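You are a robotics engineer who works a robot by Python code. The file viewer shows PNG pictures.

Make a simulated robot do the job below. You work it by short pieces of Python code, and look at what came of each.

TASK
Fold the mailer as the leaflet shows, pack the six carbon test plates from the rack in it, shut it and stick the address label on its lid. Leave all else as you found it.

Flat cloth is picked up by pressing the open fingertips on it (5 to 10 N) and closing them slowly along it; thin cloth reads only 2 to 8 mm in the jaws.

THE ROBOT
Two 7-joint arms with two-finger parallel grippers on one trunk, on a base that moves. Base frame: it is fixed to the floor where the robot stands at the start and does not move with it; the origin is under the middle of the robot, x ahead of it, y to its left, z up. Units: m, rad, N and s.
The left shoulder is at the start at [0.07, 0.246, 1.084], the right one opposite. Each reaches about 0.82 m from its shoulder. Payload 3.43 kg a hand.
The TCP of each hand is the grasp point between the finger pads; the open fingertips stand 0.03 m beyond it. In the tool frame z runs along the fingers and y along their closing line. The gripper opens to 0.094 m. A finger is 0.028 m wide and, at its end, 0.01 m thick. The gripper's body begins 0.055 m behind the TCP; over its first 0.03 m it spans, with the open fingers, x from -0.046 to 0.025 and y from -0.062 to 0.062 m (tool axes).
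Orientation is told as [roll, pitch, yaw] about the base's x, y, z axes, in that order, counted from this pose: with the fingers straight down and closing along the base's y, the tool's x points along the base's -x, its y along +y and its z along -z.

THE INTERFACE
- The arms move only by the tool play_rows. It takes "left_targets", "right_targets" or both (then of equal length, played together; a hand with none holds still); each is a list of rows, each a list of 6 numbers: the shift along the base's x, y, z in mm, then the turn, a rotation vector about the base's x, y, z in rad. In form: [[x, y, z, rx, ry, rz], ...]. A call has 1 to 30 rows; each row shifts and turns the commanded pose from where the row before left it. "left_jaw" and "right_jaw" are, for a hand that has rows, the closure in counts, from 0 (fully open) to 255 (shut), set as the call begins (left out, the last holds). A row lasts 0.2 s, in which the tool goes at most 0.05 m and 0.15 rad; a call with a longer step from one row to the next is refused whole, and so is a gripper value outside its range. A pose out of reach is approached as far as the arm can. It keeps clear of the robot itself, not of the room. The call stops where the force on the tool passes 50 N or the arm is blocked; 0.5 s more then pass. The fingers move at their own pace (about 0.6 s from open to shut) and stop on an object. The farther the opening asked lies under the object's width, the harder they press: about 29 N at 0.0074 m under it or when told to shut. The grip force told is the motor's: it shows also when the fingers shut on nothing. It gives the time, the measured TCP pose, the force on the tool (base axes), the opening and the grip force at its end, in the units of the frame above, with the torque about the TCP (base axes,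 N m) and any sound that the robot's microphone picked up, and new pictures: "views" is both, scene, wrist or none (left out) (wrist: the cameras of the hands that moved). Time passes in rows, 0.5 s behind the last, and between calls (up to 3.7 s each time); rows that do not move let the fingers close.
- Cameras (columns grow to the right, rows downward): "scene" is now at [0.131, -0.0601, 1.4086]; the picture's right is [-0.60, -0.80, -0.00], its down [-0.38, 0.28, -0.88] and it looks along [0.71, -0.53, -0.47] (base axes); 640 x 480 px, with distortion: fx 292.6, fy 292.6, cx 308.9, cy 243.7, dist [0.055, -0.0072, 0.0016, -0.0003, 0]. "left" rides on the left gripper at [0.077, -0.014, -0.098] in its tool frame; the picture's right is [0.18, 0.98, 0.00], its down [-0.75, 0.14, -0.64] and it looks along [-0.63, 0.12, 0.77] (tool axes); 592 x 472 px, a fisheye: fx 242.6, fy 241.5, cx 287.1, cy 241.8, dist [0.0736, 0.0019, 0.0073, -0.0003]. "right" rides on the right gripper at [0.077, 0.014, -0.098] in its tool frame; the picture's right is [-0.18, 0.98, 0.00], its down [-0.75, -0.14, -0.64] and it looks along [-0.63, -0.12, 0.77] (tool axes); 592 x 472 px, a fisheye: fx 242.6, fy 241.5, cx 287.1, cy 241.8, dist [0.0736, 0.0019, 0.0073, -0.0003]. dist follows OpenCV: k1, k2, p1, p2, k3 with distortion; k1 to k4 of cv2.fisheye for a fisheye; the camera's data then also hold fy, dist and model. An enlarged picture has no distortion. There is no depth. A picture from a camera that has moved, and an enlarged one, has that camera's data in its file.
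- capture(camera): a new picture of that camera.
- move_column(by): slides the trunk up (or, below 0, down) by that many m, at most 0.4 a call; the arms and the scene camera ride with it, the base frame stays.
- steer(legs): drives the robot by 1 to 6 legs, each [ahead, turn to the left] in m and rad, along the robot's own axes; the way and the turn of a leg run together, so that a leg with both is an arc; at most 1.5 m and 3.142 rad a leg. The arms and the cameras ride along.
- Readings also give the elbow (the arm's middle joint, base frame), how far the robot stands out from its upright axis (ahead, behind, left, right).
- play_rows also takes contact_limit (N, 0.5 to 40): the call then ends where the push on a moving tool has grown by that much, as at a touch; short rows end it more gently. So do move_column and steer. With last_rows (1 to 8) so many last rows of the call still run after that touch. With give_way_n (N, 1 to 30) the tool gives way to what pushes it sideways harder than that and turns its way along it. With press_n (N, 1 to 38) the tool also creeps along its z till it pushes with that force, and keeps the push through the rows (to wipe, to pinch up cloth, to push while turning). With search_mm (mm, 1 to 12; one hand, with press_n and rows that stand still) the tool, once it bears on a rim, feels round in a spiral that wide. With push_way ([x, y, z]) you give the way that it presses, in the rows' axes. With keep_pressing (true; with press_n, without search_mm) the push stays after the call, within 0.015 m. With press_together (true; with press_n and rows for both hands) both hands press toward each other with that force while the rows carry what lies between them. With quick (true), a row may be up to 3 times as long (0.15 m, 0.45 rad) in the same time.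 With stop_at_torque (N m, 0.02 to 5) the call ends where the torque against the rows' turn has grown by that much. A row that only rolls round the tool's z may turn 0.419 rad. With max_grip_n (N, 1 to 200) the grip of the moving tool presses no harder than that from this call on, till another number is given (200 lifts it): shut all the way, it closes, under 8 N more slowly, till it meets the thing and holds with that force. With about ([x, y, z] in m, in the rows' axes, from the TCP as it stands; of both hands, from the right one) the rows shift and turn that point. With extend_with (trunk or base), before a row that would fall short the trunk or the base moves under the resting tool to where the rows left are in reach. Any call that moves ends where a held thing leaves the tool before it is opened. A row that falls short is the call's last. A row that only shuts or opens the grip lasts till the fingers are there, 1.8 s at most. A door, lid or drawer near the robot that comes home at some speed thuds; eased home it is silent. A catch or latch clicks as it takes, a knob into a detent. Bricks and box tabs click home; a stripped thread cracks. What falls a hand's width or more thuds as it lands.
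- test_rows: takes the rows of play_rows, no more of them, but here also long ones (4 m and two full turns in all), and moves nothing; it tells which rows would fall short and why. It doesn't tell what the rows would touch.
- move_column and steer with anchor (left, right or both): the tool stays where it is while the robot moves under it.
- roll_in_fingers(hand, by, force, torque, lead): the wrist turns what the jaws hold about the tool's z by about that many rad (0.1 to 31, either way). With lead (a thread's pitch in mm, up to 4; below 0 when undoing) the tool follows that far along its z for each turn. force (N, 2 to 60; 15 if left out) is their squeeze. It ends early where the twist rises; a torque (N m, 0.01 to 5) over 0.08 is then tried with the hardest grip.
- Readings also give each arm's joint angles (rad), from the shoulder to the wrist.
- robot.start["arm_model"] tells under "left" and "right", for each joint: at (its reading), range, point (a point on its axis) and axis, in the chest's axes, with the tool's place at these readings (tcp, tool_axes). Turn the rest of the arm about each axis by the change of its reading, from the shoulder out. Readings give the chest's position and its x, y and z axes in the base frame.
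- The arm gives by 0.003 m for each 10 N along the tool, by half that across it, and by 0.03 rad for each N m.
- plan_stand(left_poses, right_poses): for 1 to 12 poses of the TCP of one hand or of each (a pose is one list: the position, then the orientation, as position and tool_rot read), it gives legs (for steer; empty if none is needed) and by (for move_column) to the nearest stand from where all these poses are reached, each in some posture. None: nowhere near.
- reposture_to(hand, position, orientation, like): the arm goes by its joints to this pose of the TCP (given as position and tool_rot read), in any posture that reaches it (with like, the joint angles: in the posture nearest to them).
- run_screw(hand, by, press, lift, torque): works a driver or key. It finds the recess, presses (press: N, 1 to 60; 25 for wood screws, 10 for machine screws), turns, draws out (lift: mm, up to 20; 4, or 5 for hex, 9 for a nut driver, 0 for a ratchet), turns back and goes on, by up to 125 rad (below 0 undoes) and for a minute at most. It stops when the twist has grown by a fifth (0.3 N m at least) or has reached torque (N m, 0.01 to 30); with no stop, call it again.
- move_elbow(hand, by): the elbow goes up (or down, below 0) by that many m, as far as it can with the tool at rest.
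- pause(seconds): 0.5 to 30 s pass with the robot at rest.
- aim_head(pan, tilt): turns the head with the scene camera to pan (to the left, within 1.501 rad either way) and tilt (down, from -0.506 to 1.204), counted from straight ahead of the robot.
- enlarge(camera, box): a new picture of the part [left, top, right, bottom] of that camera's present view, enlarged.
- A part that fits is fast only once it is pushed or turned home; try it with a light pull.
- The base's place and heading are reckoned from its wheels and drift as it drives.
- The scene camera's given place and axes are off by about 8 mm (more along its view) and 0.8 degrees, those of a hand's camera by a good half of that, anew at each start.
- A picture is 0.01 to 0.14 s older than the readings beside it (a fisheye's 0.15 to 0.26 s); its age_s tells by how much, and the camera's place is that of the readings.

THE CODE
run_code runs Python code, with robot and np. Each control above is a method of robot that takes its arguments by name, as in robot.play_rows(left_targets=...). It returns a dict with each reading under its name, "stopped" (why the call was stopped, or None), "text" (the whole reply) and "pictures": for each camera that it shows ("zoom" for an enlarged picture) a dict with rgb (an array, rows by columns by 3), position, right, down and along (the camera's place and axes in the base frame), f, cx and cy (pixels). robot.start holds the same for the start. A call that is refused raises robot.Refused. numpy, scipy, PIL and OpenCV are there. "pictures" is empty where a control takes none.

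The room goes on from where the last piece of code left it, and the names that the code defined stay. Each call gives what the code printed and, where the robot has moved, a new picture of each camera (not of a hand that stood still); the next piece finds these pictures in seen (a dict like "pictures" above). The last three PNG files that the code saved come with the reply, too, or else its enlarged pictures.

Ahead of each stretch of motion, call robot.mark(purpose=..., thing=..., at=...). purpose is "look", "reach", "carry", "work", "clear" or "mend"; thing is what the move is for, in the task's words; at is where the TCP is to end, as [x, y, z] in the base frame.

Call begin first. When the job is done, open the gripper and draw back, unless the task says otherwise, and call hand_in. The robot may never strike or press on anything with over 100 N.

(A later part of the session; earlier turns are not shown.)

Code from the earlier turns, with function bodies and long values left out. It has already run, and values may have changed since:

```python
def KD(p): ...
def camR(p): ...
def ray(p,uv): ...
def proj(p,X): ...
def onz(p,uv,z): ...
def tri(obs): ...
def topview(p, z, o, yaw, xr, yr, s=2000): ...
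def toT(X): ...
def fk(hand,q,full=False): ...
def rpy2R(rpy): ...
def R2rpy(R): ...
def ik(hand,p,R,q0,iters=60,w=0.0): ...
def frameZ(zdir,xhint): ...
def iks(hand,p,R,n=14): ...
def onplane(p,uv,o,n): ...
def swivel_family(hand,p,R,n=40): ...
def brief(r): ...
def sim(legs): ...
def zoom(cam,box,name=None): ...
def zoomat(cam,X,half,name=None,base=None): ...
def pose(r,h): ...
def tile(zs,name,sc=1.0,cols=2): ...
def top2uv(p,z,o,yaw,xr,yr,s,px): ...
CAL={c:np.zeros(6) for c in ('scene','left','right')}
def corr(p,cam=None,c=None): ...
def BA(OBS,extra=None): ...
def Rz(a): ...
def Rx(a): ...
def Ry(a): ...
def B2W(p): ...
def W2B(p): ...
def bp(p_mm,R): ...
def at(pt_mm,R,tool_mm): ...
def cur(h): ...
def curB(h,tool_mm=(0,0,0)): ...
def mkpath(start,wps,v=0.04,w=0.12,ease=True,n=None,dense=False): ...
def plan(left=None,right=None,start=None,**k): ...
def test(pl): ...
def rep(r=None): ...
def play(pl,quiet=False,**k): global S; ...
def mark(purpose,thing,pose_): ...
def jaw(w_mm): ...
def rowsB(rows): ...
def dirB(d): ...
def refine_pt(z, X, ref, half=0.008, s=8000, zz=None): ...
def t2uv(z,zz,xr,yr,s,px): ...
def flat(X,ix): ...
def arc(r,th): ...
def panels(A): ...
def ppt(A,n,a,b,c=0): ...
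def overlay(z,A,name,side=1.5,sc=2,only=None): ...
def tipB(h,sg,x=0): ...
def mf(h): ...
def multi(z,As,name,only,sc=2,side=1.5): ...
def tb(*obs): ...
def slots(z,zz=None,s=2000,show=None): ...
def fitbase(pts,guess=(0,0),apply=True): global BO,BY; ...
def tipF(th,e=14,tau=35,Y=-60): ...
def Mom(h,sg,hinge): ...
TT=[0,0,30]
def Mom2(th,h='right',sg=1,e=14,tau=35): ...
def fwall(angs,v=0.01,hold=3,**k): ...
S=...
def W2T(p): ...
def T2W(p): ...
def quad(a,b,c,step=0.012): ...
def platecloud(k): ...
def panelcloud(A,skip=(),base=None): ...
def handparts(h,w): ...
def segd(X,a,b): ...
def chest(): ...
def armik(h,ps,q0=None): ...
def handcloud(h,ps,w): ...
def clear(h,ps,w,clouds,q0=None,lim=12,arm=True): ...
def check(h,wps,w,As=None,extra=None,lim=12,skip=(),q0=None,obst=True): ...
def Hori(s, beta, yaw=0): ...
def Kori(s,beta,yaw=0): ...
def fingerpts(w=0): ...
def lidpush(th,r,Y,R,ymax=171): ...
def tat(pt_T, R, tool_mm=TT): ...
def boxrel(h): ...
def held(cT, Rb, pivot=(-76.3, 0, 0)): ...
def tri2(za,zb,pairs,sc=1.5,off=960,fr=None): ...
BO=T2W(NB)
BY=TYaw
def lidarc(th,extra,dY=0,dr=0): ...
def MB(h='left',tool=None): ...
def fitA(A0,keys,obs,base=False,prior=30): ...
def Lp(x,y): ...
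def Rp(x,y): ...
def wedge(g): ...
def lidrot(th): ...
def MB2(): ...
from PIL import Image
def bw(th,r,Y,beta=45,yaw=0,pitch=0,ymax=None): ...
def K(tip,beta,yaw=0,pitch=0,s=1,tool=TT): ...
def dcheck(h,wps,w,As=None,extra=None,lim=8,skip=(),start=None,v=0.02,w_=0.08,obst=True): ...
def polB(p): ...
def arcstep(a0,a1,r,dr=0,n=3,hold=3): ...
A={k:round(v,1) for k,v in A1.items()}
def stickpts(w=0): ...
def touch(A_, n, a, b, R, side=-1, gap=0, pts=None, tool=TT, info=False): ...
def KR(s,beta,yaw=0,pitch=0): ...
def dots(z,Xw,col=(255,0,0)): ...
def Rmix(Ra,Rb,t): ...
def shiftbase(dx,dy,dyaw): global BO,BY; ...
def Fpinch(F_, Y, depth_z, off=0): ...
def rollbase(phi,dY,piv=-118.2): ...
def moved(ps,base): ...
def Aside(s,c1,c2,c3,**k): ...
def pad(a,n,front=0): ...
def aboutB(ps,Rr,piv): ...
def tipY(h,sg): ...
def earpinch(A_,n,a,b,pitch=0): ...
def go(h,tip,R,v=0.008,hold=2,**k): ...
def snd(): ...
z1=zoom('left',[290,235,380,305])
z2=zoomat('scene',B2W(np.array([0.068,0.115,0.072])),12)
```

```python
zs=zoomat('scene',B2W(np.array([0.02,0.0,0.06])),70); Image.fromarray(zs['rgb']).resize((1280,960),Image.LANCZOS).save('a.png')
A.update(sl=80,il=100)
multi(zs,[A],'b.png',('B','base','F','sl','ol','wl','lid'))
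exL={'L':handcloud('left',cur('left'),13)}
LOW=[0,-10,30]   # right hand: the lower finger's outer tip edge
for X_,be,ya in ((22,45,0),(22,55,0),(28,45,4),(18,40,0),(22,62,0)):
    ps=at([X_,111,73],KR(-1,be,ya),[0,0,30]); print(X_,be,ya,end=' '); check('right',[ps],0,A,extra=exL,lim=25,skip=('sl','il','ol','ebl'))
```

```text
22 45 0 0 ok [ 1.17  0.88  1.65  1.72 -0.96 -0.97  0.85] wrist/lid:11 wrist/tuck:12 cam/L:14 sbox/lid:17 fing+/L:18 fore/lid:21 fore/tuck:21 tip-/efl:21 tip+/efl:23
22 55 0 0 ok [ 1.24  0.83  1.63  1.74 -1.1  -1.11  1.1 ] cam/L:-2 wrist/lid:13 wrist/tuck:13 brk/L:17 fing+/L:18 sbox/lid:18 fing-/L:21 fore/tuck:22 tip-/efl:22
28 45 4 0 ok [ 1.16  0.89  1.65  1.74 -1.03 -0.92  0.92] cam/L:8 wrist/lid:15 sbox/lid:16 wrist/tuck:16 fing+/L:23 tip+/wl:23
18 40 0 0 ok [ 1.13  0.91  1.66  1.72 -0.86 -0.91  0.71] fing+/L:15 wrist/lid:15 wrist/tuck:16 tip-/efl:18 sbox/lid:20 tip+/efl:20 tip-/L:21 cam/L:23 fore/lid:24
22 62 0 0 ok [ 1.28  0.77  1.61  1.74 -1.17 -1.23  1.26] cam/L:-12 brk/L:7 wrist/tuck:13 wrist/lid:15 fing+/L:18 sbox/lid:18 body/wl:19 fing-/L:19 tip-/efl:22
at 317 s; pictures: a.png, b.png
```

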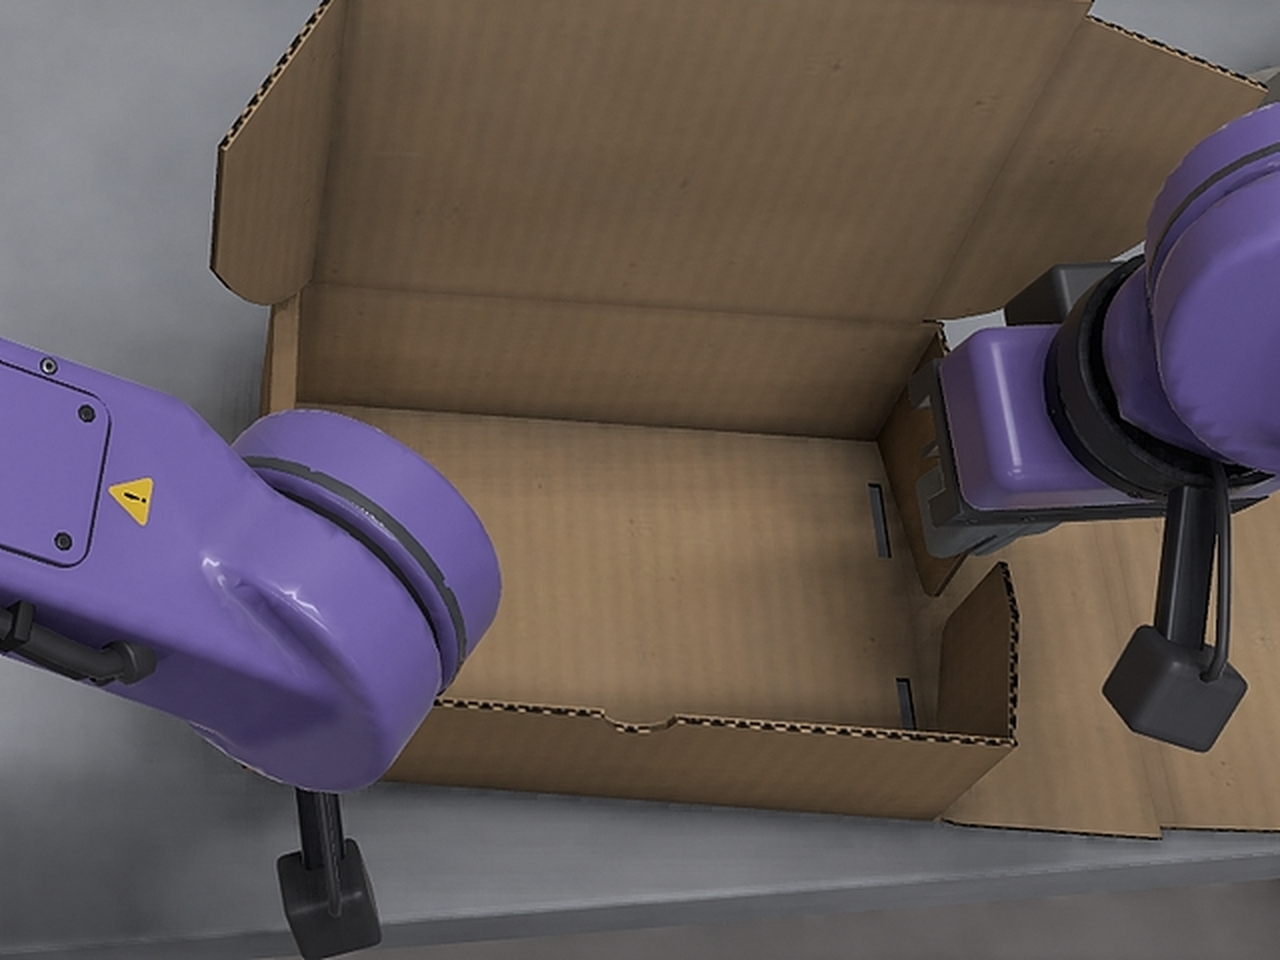

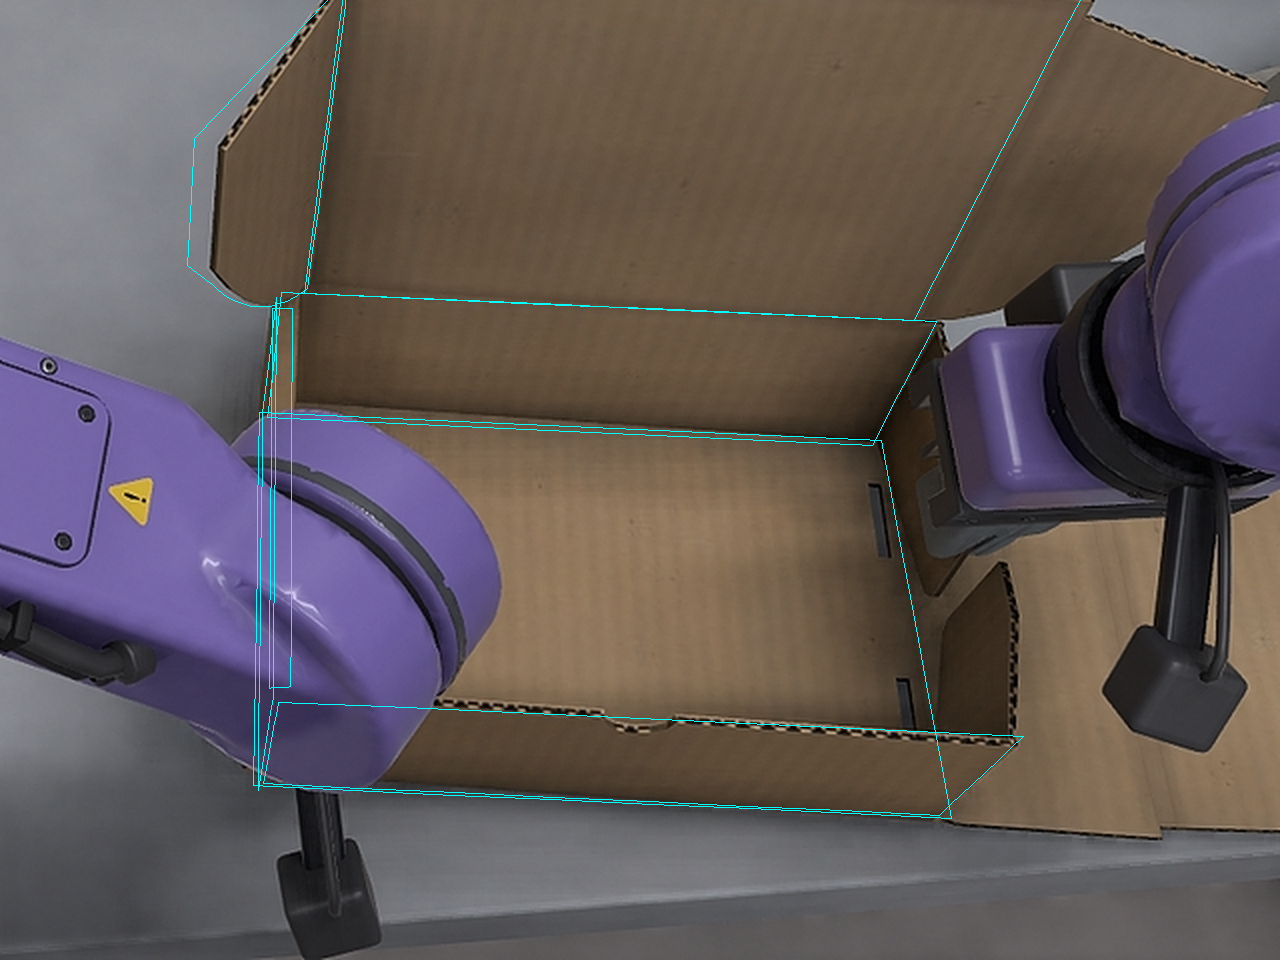

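```python
shiftbase(1.6,-0.6,-0.85); A.update(wl=55,F=86)
exL={'L':handcloud('left',cur('left'),13)}
RND=[0,-6,26]; Rk=KR(-1,42,2)
R_now=curB('right')[1]; t0=curB('right',TT)[0]
wR=[at(t0+[-9,0,38],R_now,TT),at(t0+[-14,12,66],Rmix(R_now,Rk,0.15),TT),at([8,0,108],Rmix(R_now,Rk,0.65),TT),at([18,85,98],Rk,RND),at([19,110.5,86],Rk,RND)]
dcheck('right',wR[:2],16,A,extra=exL,lim=20); dcheck('right',wR[2:],0,A,extra=exL,lim=20,start=wR[1])
pl=plan(right=wR,v=0.035,w=0.13); r=robot.test_rows(**pl); print(len(pl['right_targets']),r['text'])
if 'every row' in r['text']:
    mark('reach','mailer: top of the left wall',wR[-1])
    n1=5; rows=pl['right_targets']
    play({'right_targets':[[0]*6]+rows[:n1]},quiet=True,right_jaw=jaw(16)); print(snd())
    play(plan(right=wR[2:],v=0.035,w=0.13),right_jaw=255)
    zb=zoomat('right',B2W(np.array([0.019,0.112,0.075])),35); za=zoomat('scene',B2W(np.array([0.03,0.105,0.075])),18); tile([za,zb],'a.png',1.5)
    multi(zb,[A],'b.png',('sl','ol','il'))
```

```text
right 7 pts noik 0 q_end [ 1.38  1.34  1.59  2.08 -1.35 -1.39  1.11] fing+/ebr:8@0 fing-/ebr:8@0 tip+/ebr:8@0 tip-/ebr:8@0 fing-/efr:11@0 tip-/efr:12@1 fing+/efr:13@0 tip+/efr:13@2
right 14 pts noik 0 q_end [ 1.18  0.91  1.65  1.77 -0.96 -0.9   0.86] tip-/il:8@13 tip-/sl:8@13 cam/L:10@13 tip-/ol:11@13 tip-/ebl:12@13 tip+/il:16@13 tip+/sl:16@13 tip+/ol:16@13 fing+/L:17@12 tip+/L:18@11 fing-/L:18@12 wrist/lid:19@13
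11 every row is in reach
[]
l B [-23.1 116.   35.6] z [ 0.488  0.003 -0.873] x [-0.873 -0.002 -0.488] F [-3.8  3.4 31.1] T [-0.02  0.94 -0.21] w 0.013 g 28.7 q [ 1.55  0.07  1.08  1.69 -1.82 -1.38  2.22]
r B [ 19.1  97.4 108.2] z [ 0.03   0.739 -0.673] x [-0.999  0.035 -0.007] F [ 0.4  0.9 -0.6] T [ 0.03  0.01 -0.03] w 0.0 g 22.5 q [ 1.2   0.9   1.62  1.76 -0.96 -0.88  0.86]
t 322.3 stopped None chest z 1.2288 ["right joints allow a turn about the tool's z of: [3.491, -4.014]", 'stops so far: 3, the hardest at 97 N']
at 322 s; pictures: scene, right, a.png, b.png
```

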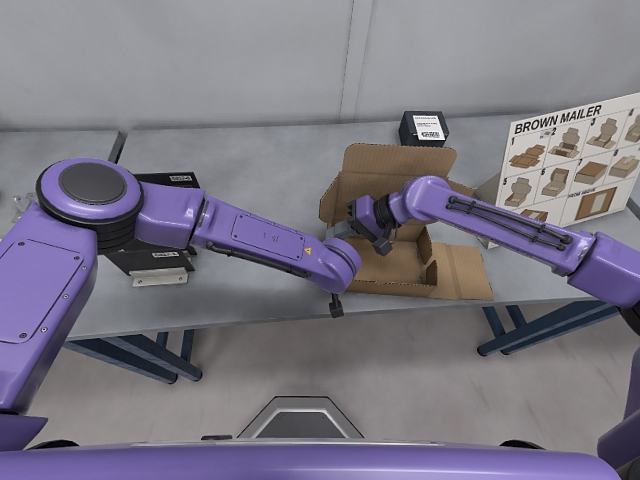

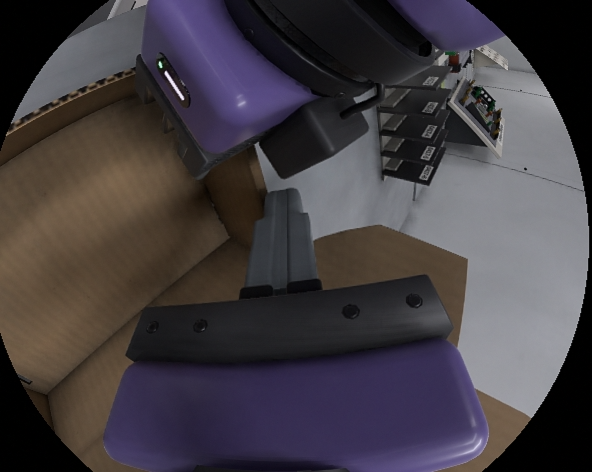

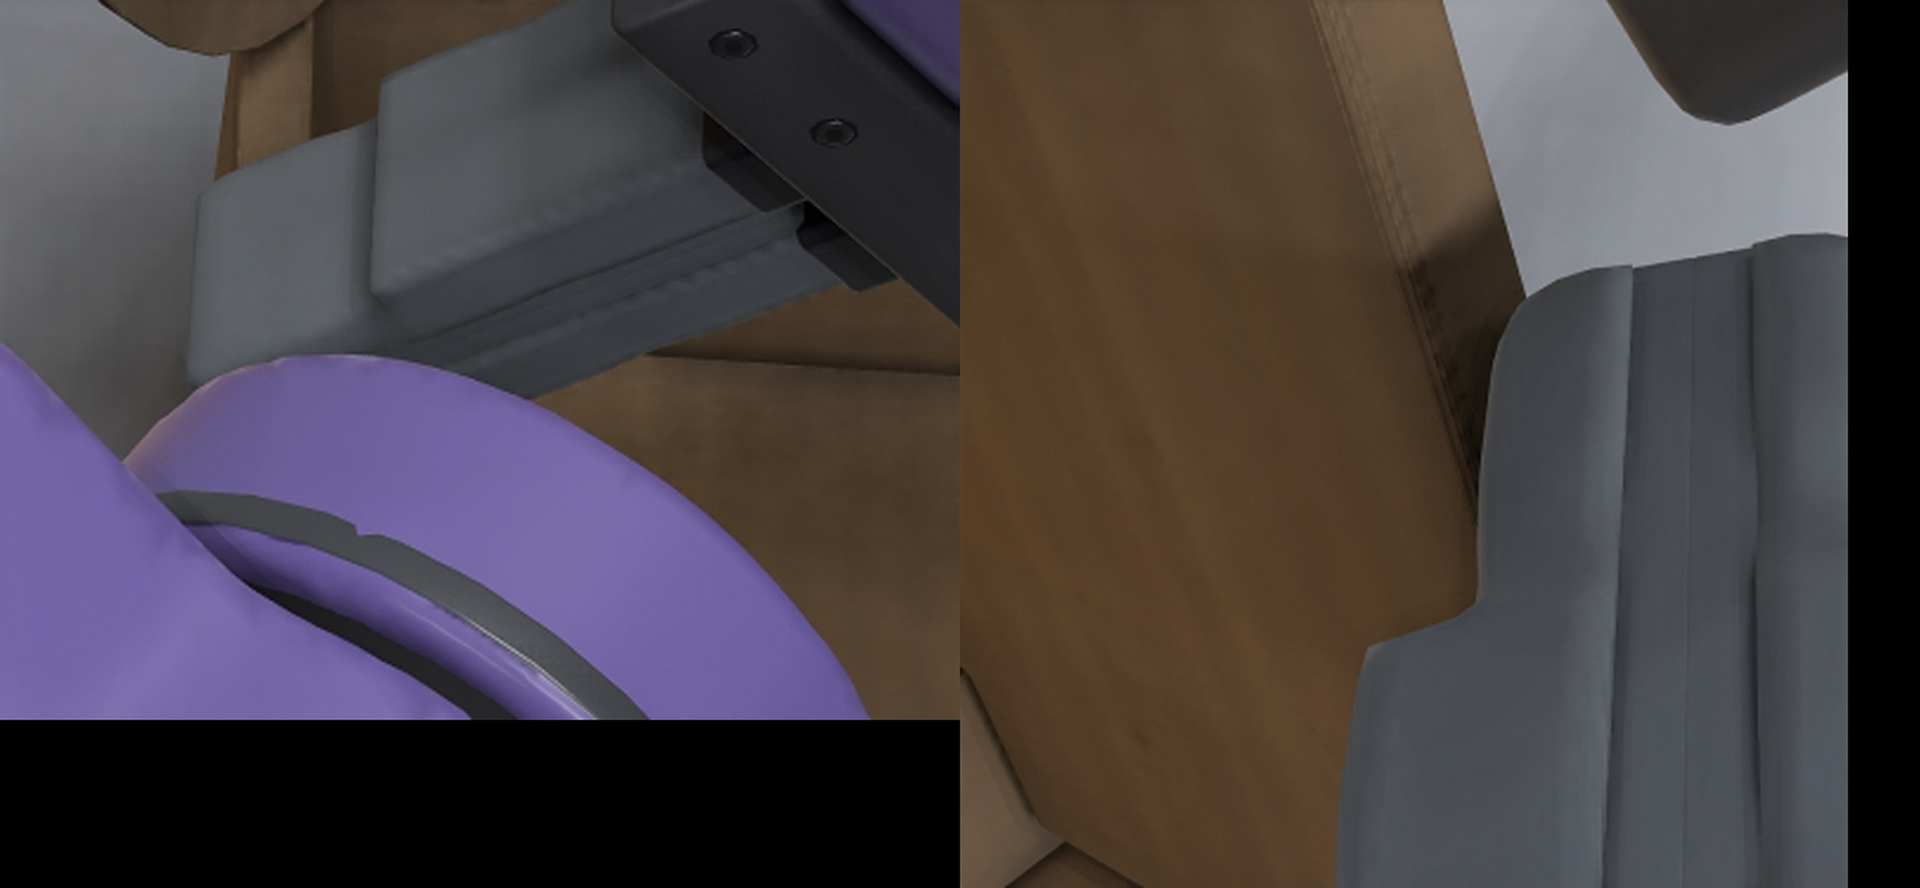

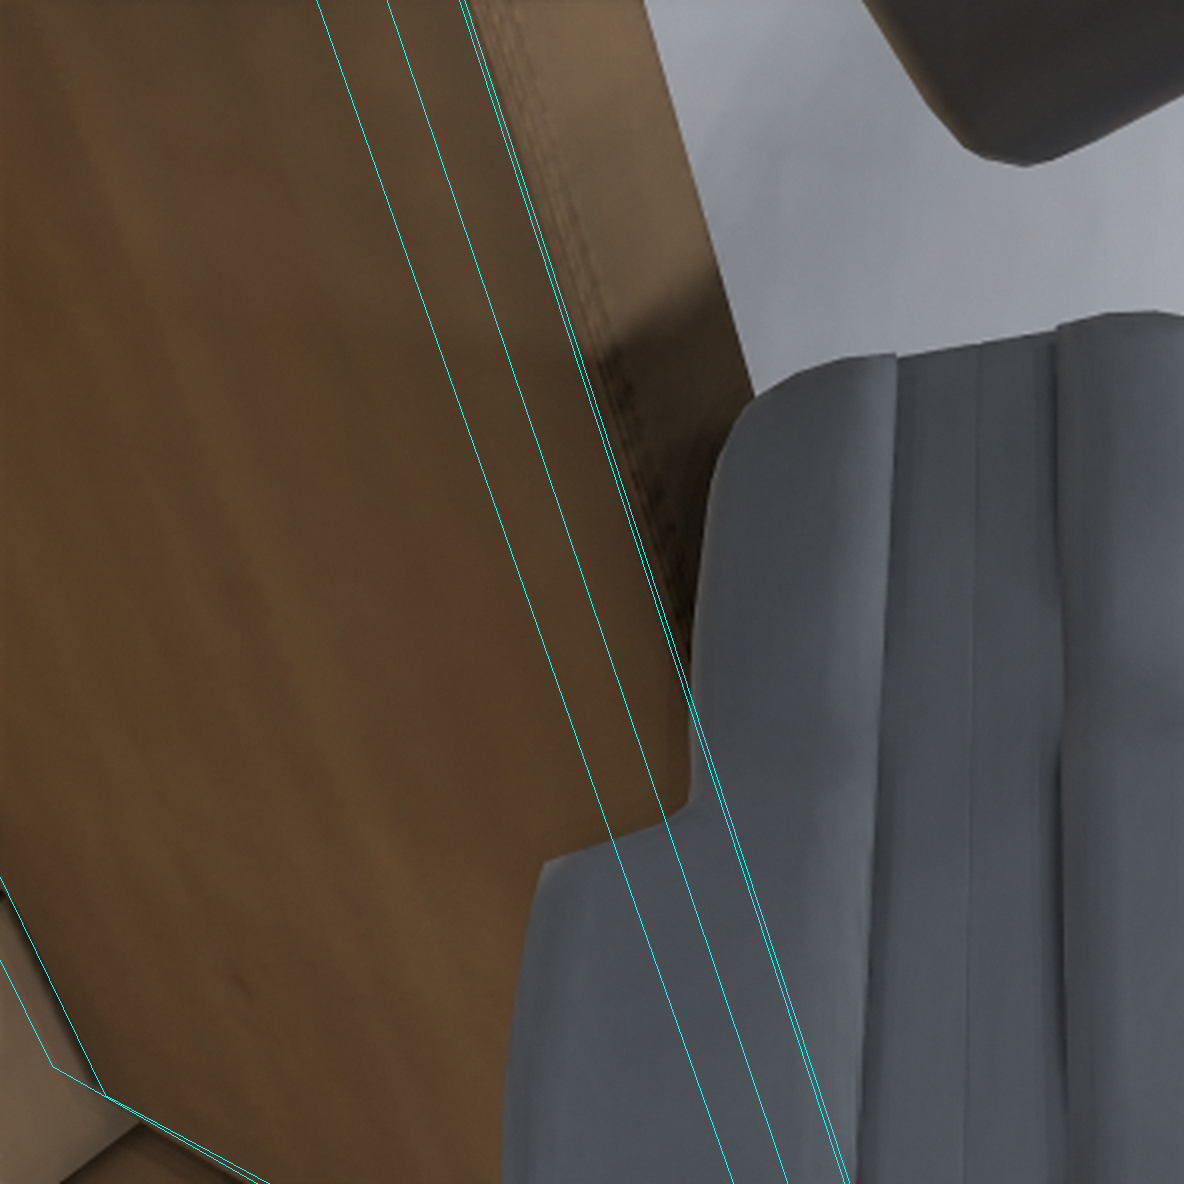

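```python
print(CAL)
p_,R_=cur('right'); pts=np.array([[14,y,30] for y in (-10,0,10)]+[[14,-10,13],[14,-16,12],[14,16,12],[14,0,0],[14,0,-20]])
pl_,Rl_=cur('left'); pl2=np.array([[22.7,-48.2,-55.3],[-22.7,-48.2,-55.3],[22.7,45.9,-55.3],[-22.7,45.9,-55.3]])
zb=zoom('right',[120,40,400,320]); im=dots(zb,np.r_[p_+pts@R_.T/1000,pl_+pl2@Rl_.T/1000]); Image.fromarray(im).resize((1184,1184),Image.LANCZOS).save('a.png')
print(np.round(curB('right',RND)[0],1))
```

```text
{'scene': array([ 0.0082,  0.0015,  0.0195,  0.008 , -0.0129,  0.0113]), 'left': array([-0.0074,  0.0058, -0.0006,  0.0024,  0.0007,  0.0088]), 'right': array([-0.0016, -0.0029, -0.001 ,  0.0065, -0.0064, -0.0053])}
[ 19.8 112.6  86.3]
at 322 s; pictures: a.png
```

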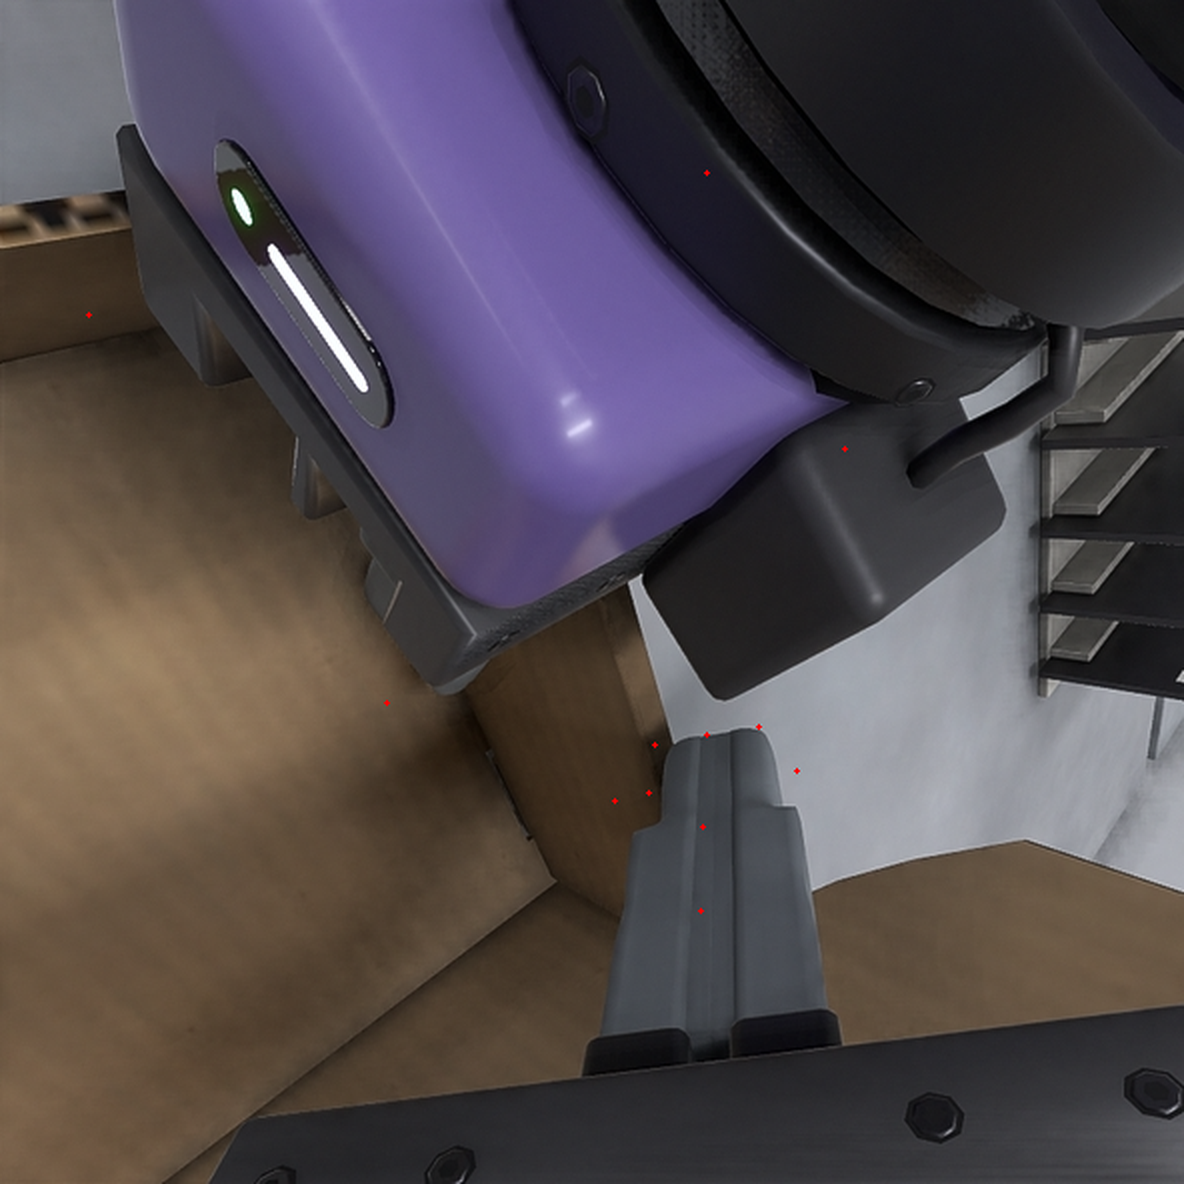

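```python
mark('work','mailer: press the left wall top down till the tabs click',(cur('right')[0]-[0,0,0.01],None))
play({'left_targets':[[0]*6]*7,'right_targets':rowsB([[0,0,-3,0,0,0]]*5+[[0]*6]*2)},quiet=True,max_grip_n=9,left_jaw=255)
print(mf('right'),mf('left'),np.round(curB('right',RND)[0],1),S['left_width'],snd())
if mf('right')[2]<20 and not snd():
    play({'right_targets':rowsB([[0,0,-2,0,0,0]]*3+[[0]*6]*2)},quiet=True)
    print(mf('right'),mf('left'),np.round(curB('right',RND)[0],1),S['left_width'],snd())
zb=zoomat('right',B2W(np.array([0.025,0.114,0.075])),35); z1=zoomat('right',B2W(np.array([0.04,0.113,0.002])),16); tile([z1,zb],'a.png',1.5)
```

```text
[ 0.63 -1.36 12.75] [-2.61  3.82 29.4 ] [ 20.2 111.   78.1] 0.0135 ['heard: click, click']
at 324 s; pictures: scene, right, a.png
```

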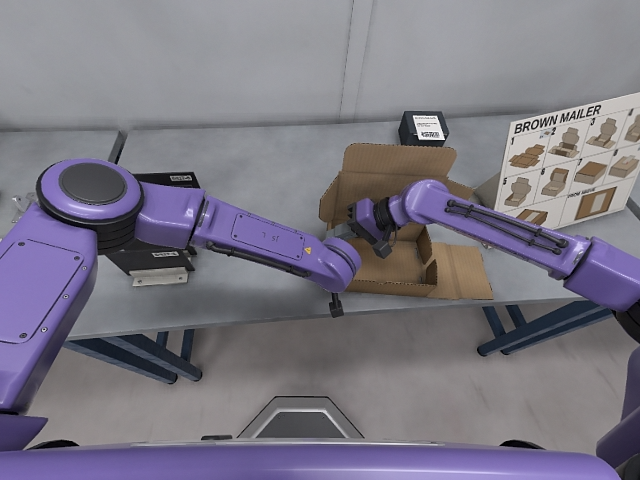

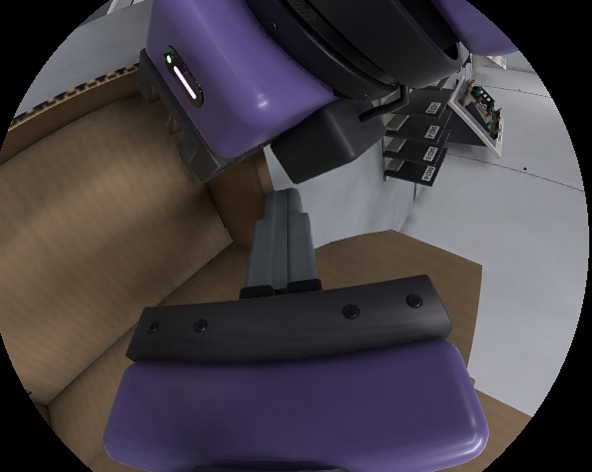

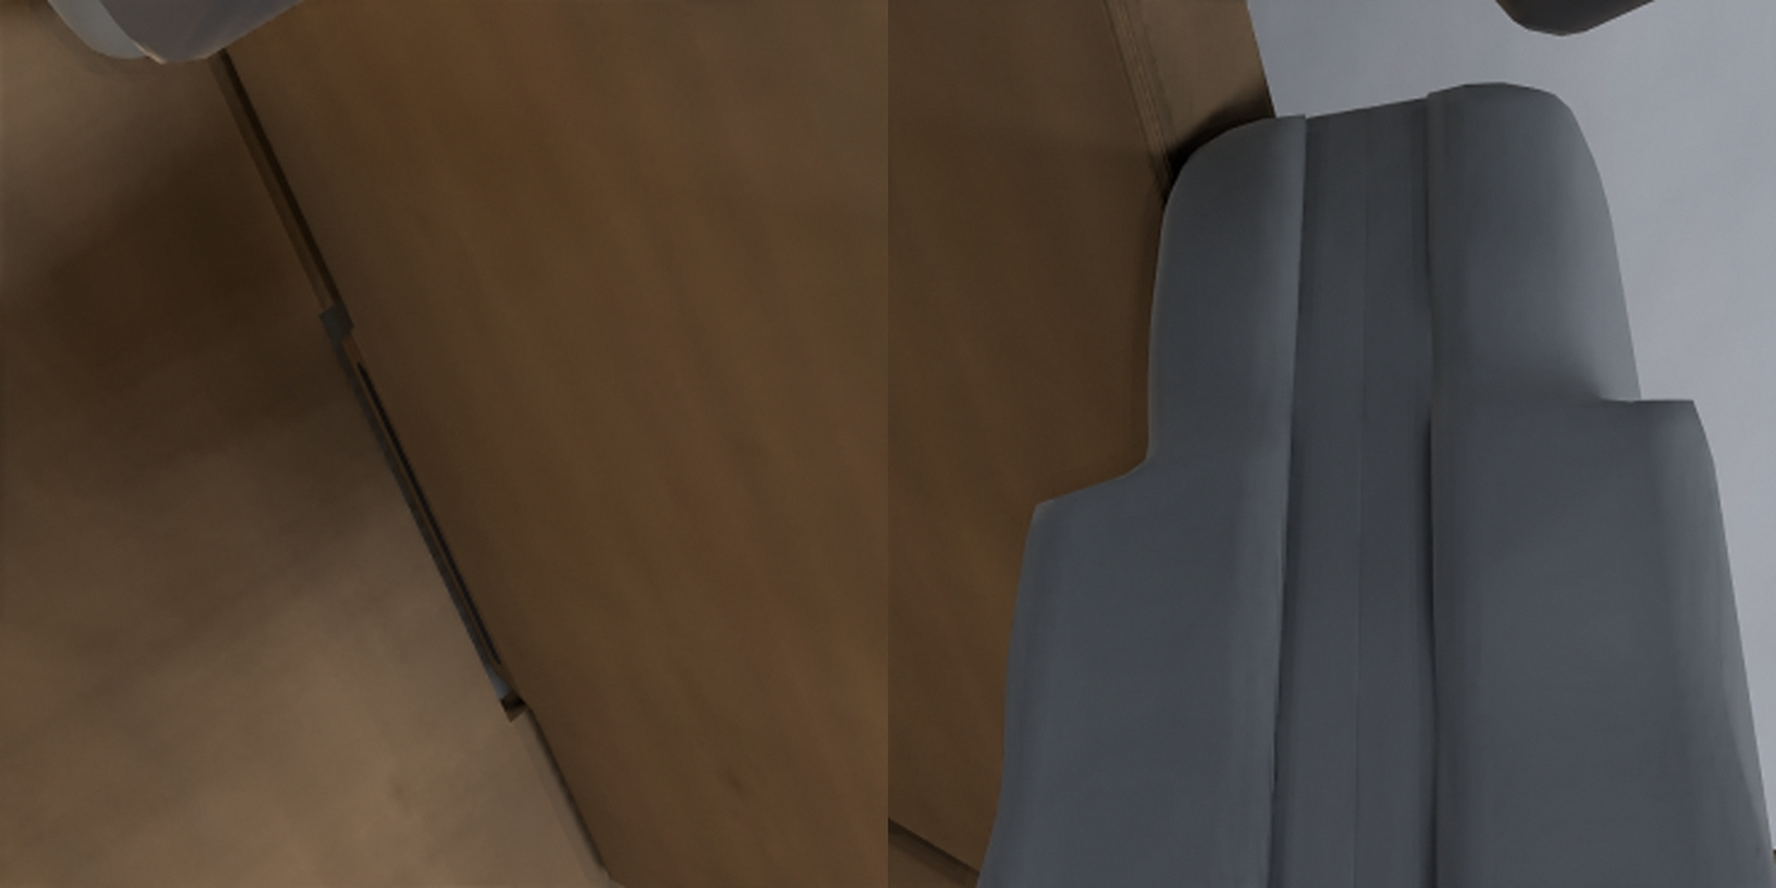

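```python
A.update(sl=90,il=90)
def rollbaseL(phi,dY): return rollbase(-phi,dY,piv=119.7)
bs=rollbaseL(10,60)
cl=panelcloud(A,base=bs); e=bs[0]@[0,-268,-3]+bs[1]; print('edge',e)
wR=[K([17,100,105],44,2,s=-1),K([5,0,128],52,4,s=-1),K([-3,-130,132],60,4,s=-1),K([-5,-215,100],62,4,s=-1),K([-5,-232,62],56,4,s=-1)]
wR3=[K([-5,-222,36],50,4,s=-1),K([-5,-205,25],46,3,s=-1),K([-5,-178,24],45,2,s=-1)]
dcheck('right',wR,0,A,lim=20,extra=exL); dcheck('right',wR[3:],0,None,extra=cl,lim=30,start=wR[2]); dcheck('right',wR3,0,None,extra=cl,lim=30,start=wR[-1])
L0=cur('left'); dcheck('left',[moved(L0,rollbaseL(5,30)),moved(L0,bs)],13,None,lim=40)
pl=plan(right=wR,v=0.04); test(pl)
```

```text
edge [   0.     -202.11     64.3234]
right 23 pts noik 0 q_end [ 1.21  1.45  1.59  1.54 -0.57 -1.39  0.38] tip-/il:1@0 tip-/sl:1@0 tip-/ebl:5@0 tip-/ol:6@0 cam/L:9@0 tip+/ol:9@0 tip+/sl:9@0 tip+/ebl:11@0 tip+/il:11@0 tip+/L:15@3 tip-/L:16@3 fing-/il:17@0
right 10 pts noik 0 q_end [ 1.21  1.45  1.6   1.54 -0.57 -1.39  0.38] tip+/ir:21@8 tip-/ir:27@8
right 7 pts noik 0 q_end [ 0.99  1.34  1.68  1.47 -0.41 -1.3   0.17] fing+/ir:-4@6 fing-/ir:12@6 tip+/ir:19@6 any/table:20@5 tip-/ir:27@6
left 6 pts noik 0 q_end [ 1.56  0.39  1.05  1.91 -2.07 -1.15  2.21] any/table:2@4
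TEST 12 rows: every row is in reach
at 324 s; pictures: scene
```

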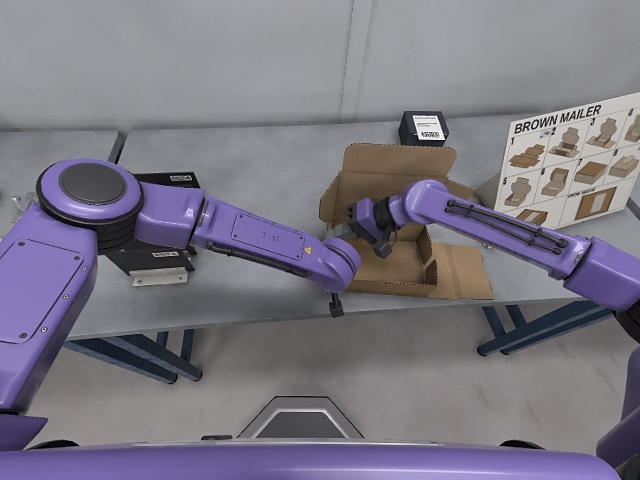

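```python
Rr_=plan(right=wR,v=0.04)['right_targets']
Lr_=pad(rowsB([[-0.2,0.15,3.1,0,0.0055,0]]*4),len(Rr_),front=3)
mark('reach','mailer: right side flap',wR[-1])
play({'left_targets':Lr_,'right_targets':Rr_},max_grip_n=200,left_jaw=255)
za=zoomat('scene',B2W(np.array([0.02,0.0,0.06])),70); print(np.round(slots(za),1)); multi(za,[A],'b.png',('B','base','F','sl','ol','wl','lid','ebr','efr'))
```

```text
l B [-19.9 116.6  34.7] z [ 0.484  0.005 -0.875] x [-0.875 -0.012 -0.484] F [0.8 0.5 0.2] T [-0.05  0.06  0.02] w 0.0134 g 28.9 q [ 1.56  0.08  1.08  1.7  -1.81 -1.38  2.23]
r B [  -4.1 -247.1   78.3] z [ 0.033  0.548 -0.836] x [-0.998  0.07   0.006] F [ 0.5  0.4 -0.4] T [-0.02 -0.02 -0.02] w 0.0 g 22.3 q [ 1.25  1.45  1.54  1.55 -0.59 -1.37  0.38]
t 326.9 stopped None chest z 1.2268 ["left joints allow a turn about the tool's z of: [5.236, -0.873]", "right joints allow a turn about the tool's z of: [2.618, -3.316]", 'stops so far: 3, the hardest at 97 N']
[[  47.7 -108.5]]
at 327 s; pictures: scene, right, b.png
```

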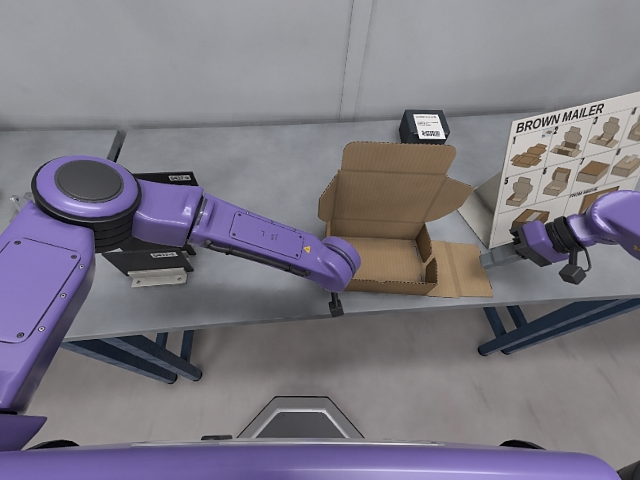

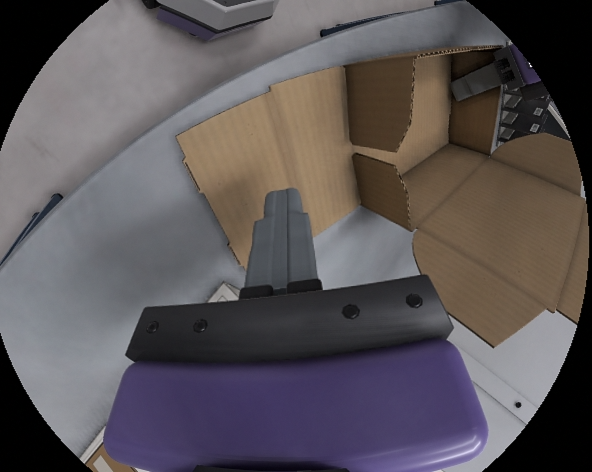

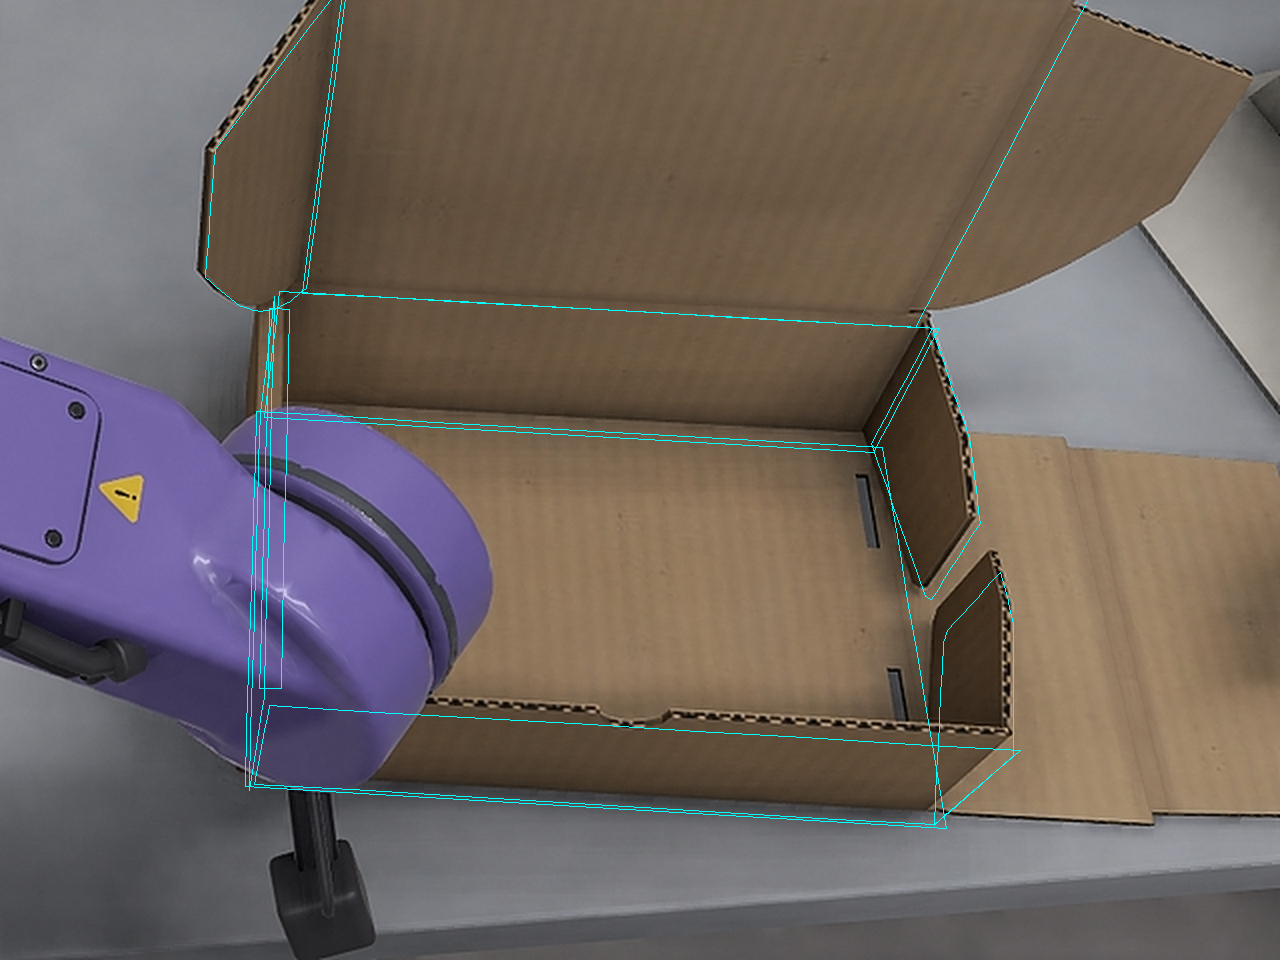

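```python
Q=lambda x,y:(x/2-0.25,y/2-0.25)
A2,x=fitA(A,['B','F','ebr','efr'],[(za,Q(862,475),'base',(56,-111.6,1.5)),(za,Q(874,547),'base',(25,-111.6,1.5)),(za,Q(894,669),'base',(-25,-111.6,1.5)),(za,Q(926,313),'B',(72.6,-115,0)),(za,Q(1008,733),'F',(-72.6,-115,0)),(za,Q(974,519),'ebr',(55,-71.6,0)),(za,Q(993,552),'efr',(-55,-71.6,0)),
 (za,Q(1153,824),'or',(-77.3,-72.8,0)),(za,Q(1064,437),'or',(77.3,-72.8,1.5)),(za,Q(290,402),'base',(74.8,108,1.5)),(za,Q(635,716),'F',(-72.6,0,0))],base=True)
shiftbase(*x[-3:]); A.update({k:A2[k] for k in ('B','F','ebr','efr')})
L0=cur('left'); bs=rollbaseL(10,60); bs=(bs[0],bs[1]+[0,0,1.5])
def lifted(b,dz): return (b[0],b[1]+[0,0,dz])
wl_=[moved(L0,lifted(rollbaseL(2,18),1.5)),moved(L0,lifted(rollbaseL(5.5,45),1.5)),moved(L0,bs)]
mark('work','mailer: tip the box to lift the right flap',wl_[-1])
play(plan(left=wl_,v=0.014,w=0.04))
zb=zoom('right',[100,30,540,380]); za=zoomat('scene',B2W(np.array([0.0,-0.06,0.07])),90); tile([za,zb],'a.png',1.5)
```

```text
{'B': 89.1, 'F': 85.1, 'ebr': 82.6, 'efr': 81.1, 'dx': 7.3, 'dy': 1.8, 'dyaw': 0.1} res mm [0.7 0.6 0.5 1.8 1.1 0.9 0.2 0.4 1.  4.6 0.9]
l B [-27.3 181.4  33.8] z [ 0.481 -0.142 -0.865] x [-0.877 -0.085 -0.473] F [ 0.4 -0.7 -0.1] T [ 0.11  0.03 -0.02] w 0.0134 g 28.5 q [ 1.56  0.39  1.05  1.91 -2.06 -1.16  2.2 ]
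r B [ -11.4 -248.7   78.1] z [ 0.033  0.551 -0.834] x [-0.997  0.072  0.008] F [ 0.5  0.7 -0.3] T [ 0.    0.   -0.04] w 0.0 g 22.2 q [ 1.24  1.44  1.53  1.54 -0.59 -1.36  0.37]
t 328.8 stopped None chest z 1.2304 ["left joints allow a turn about the tool's z of: [3.84, -1.745]", 'stops so far: 3, the hardest at 97 N']
at 329 s; pictures: scene, left, a.png
```

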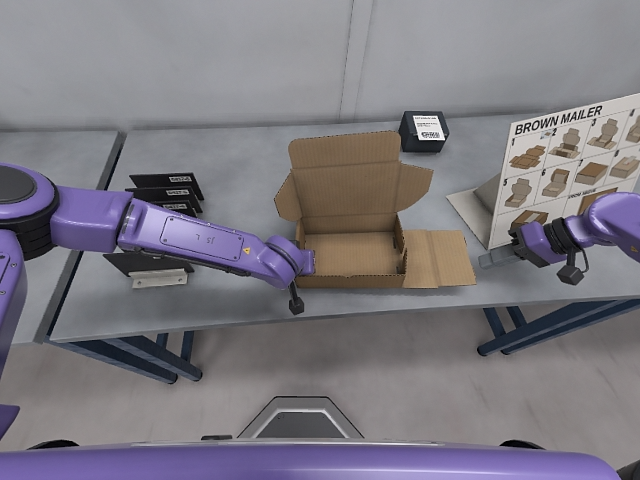

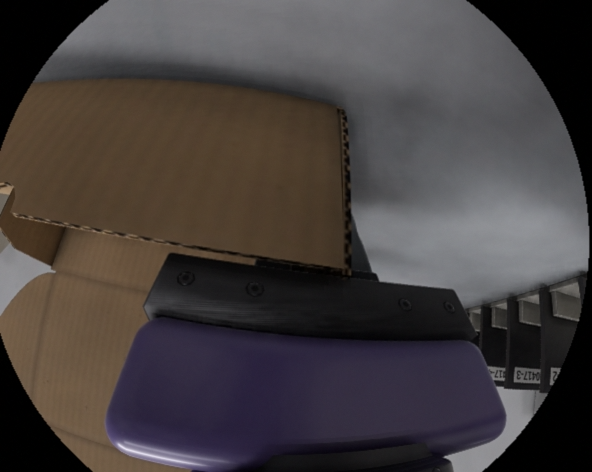

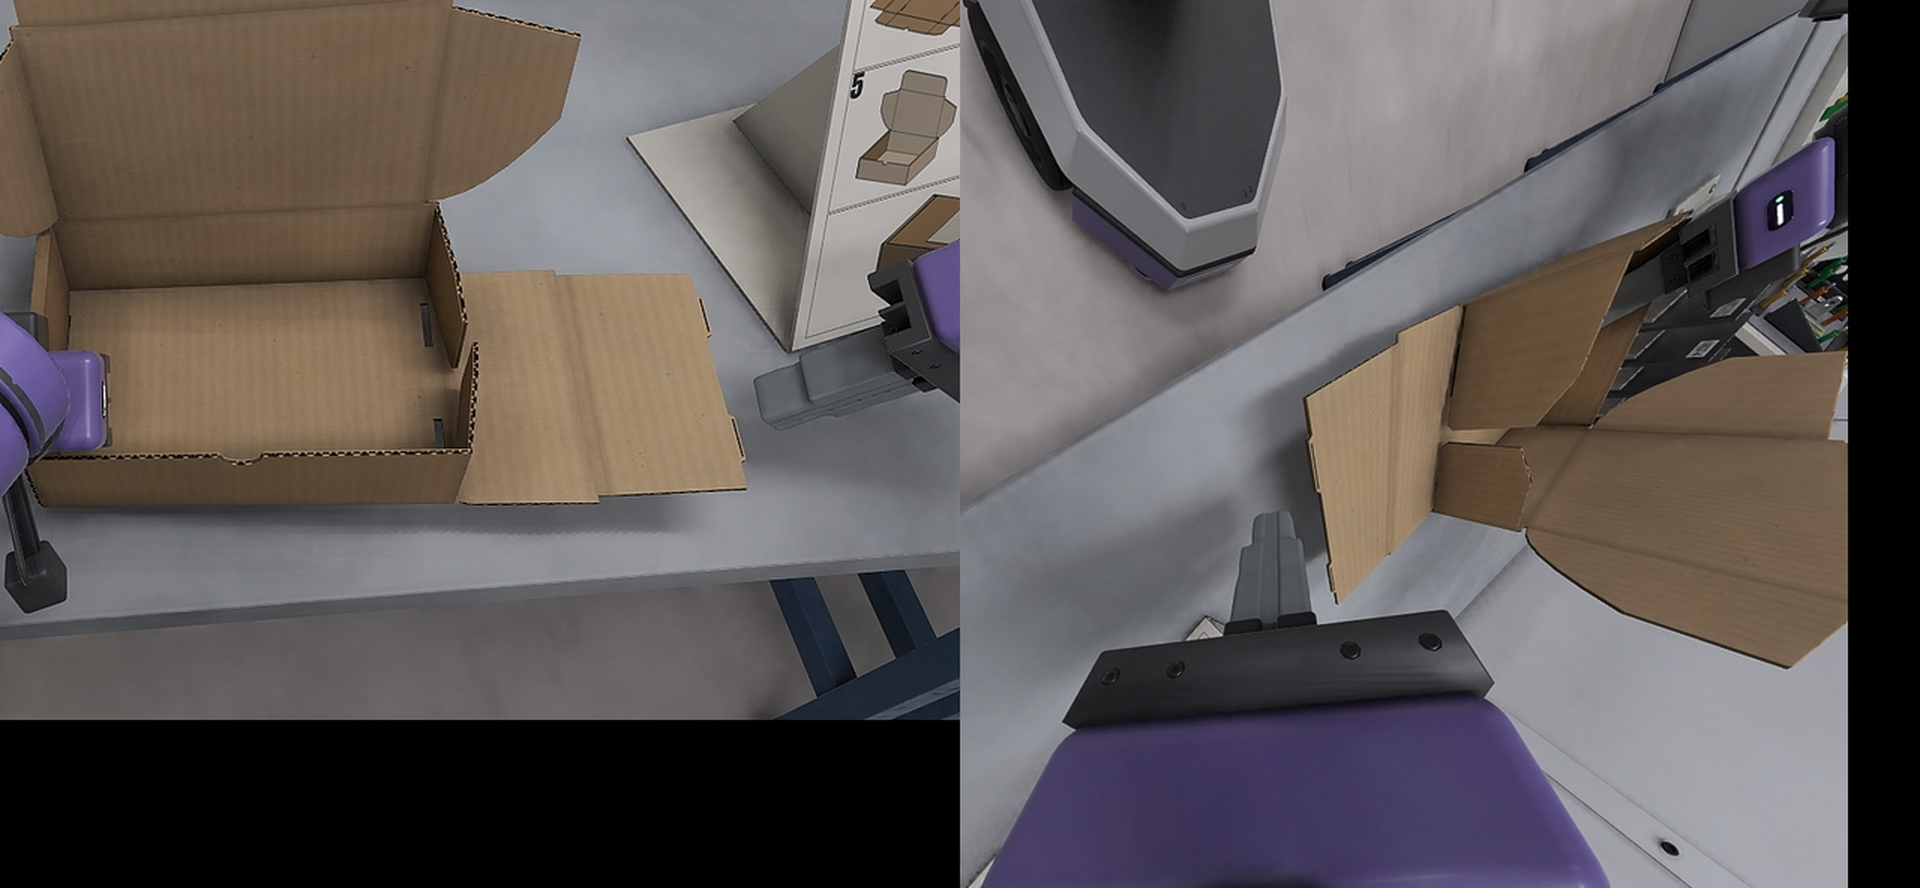

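```python
import inspect
print(A); print(BO,BY)
rep()
```

```text
{'F': 85.14133360857389, 'efl': 90, 'efr': 81.10399763174648, 'wl': 55, 'B': 89.10505095184742, 'lid': 0.6, 'wr': 1.2, 'ebl': 90, 'ebr': 82.576224432838, 'ol': 90, 'sl': 90, 'il': 90}
[ 0.6301 -0.2557  0.8527] -0.46014356067446593
l B [-27.3 181.4  33.8] z [ 0.481 -0.142 -0.865] x [-0.877 -0.085 -0.473] F [ 0.4 -0.7 -0.1] T [ 0.11  0.03 -0.02] w 0.0134 g 28.5 q [ 1.56  0.39  1.05  1.91 -2.06 -1.16  2.2 ]
r B [ -11.4 -248.7   78.1] z [ 0.033  0.551 -0.834] x [-0.997  0.072  0.008] F [ 0.5  0.7 -0.3] T [ 0.    0.   -0.04] w 0.0 g 22.2 q [ 1.24  1.44  1.53  1.54 -0.59 -1.36  0.37]
t 328.8 stopped None chest z 1.2304 ["left joints allow a turn about the tool's z of: [3.84, -1.745]", 'stops so far: 3, the hardest at 97 N']
at 329 s; pictures: none, as the robot has not moved
```

```python
print([ (np.round(W2B(p[0])*1000,1)) for p in wR3]); print(np.round(W2B(L0[0])*1000,1), bs)
from PIL import Image
for c in ('scene','right','left'):
    r=robot.capture(camera=c); Image.fromarray(r['pictures'][c]['rgb']).resize((1184,944) if c!='scene' else (1280,960)).save(c[0]+'0.png')
```

```text
[array([ -14.2, -243. ,   59. ]), array([ -13.9, -227.6,   46.6]), array([ -13.5, -201. ,   45.2])]
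[-26.9 114.9  34.7] (array([[ 1.    , -0.    ,  0.    ],
       [ 0.    ,  0.9848,  0.1736],
       [-0.    , -0.1736,  0.9848]]), array([ 0.    , 62.3395, 22.2401]))
at 329 s; pictures: s0.png, r0.png, l0.png
```

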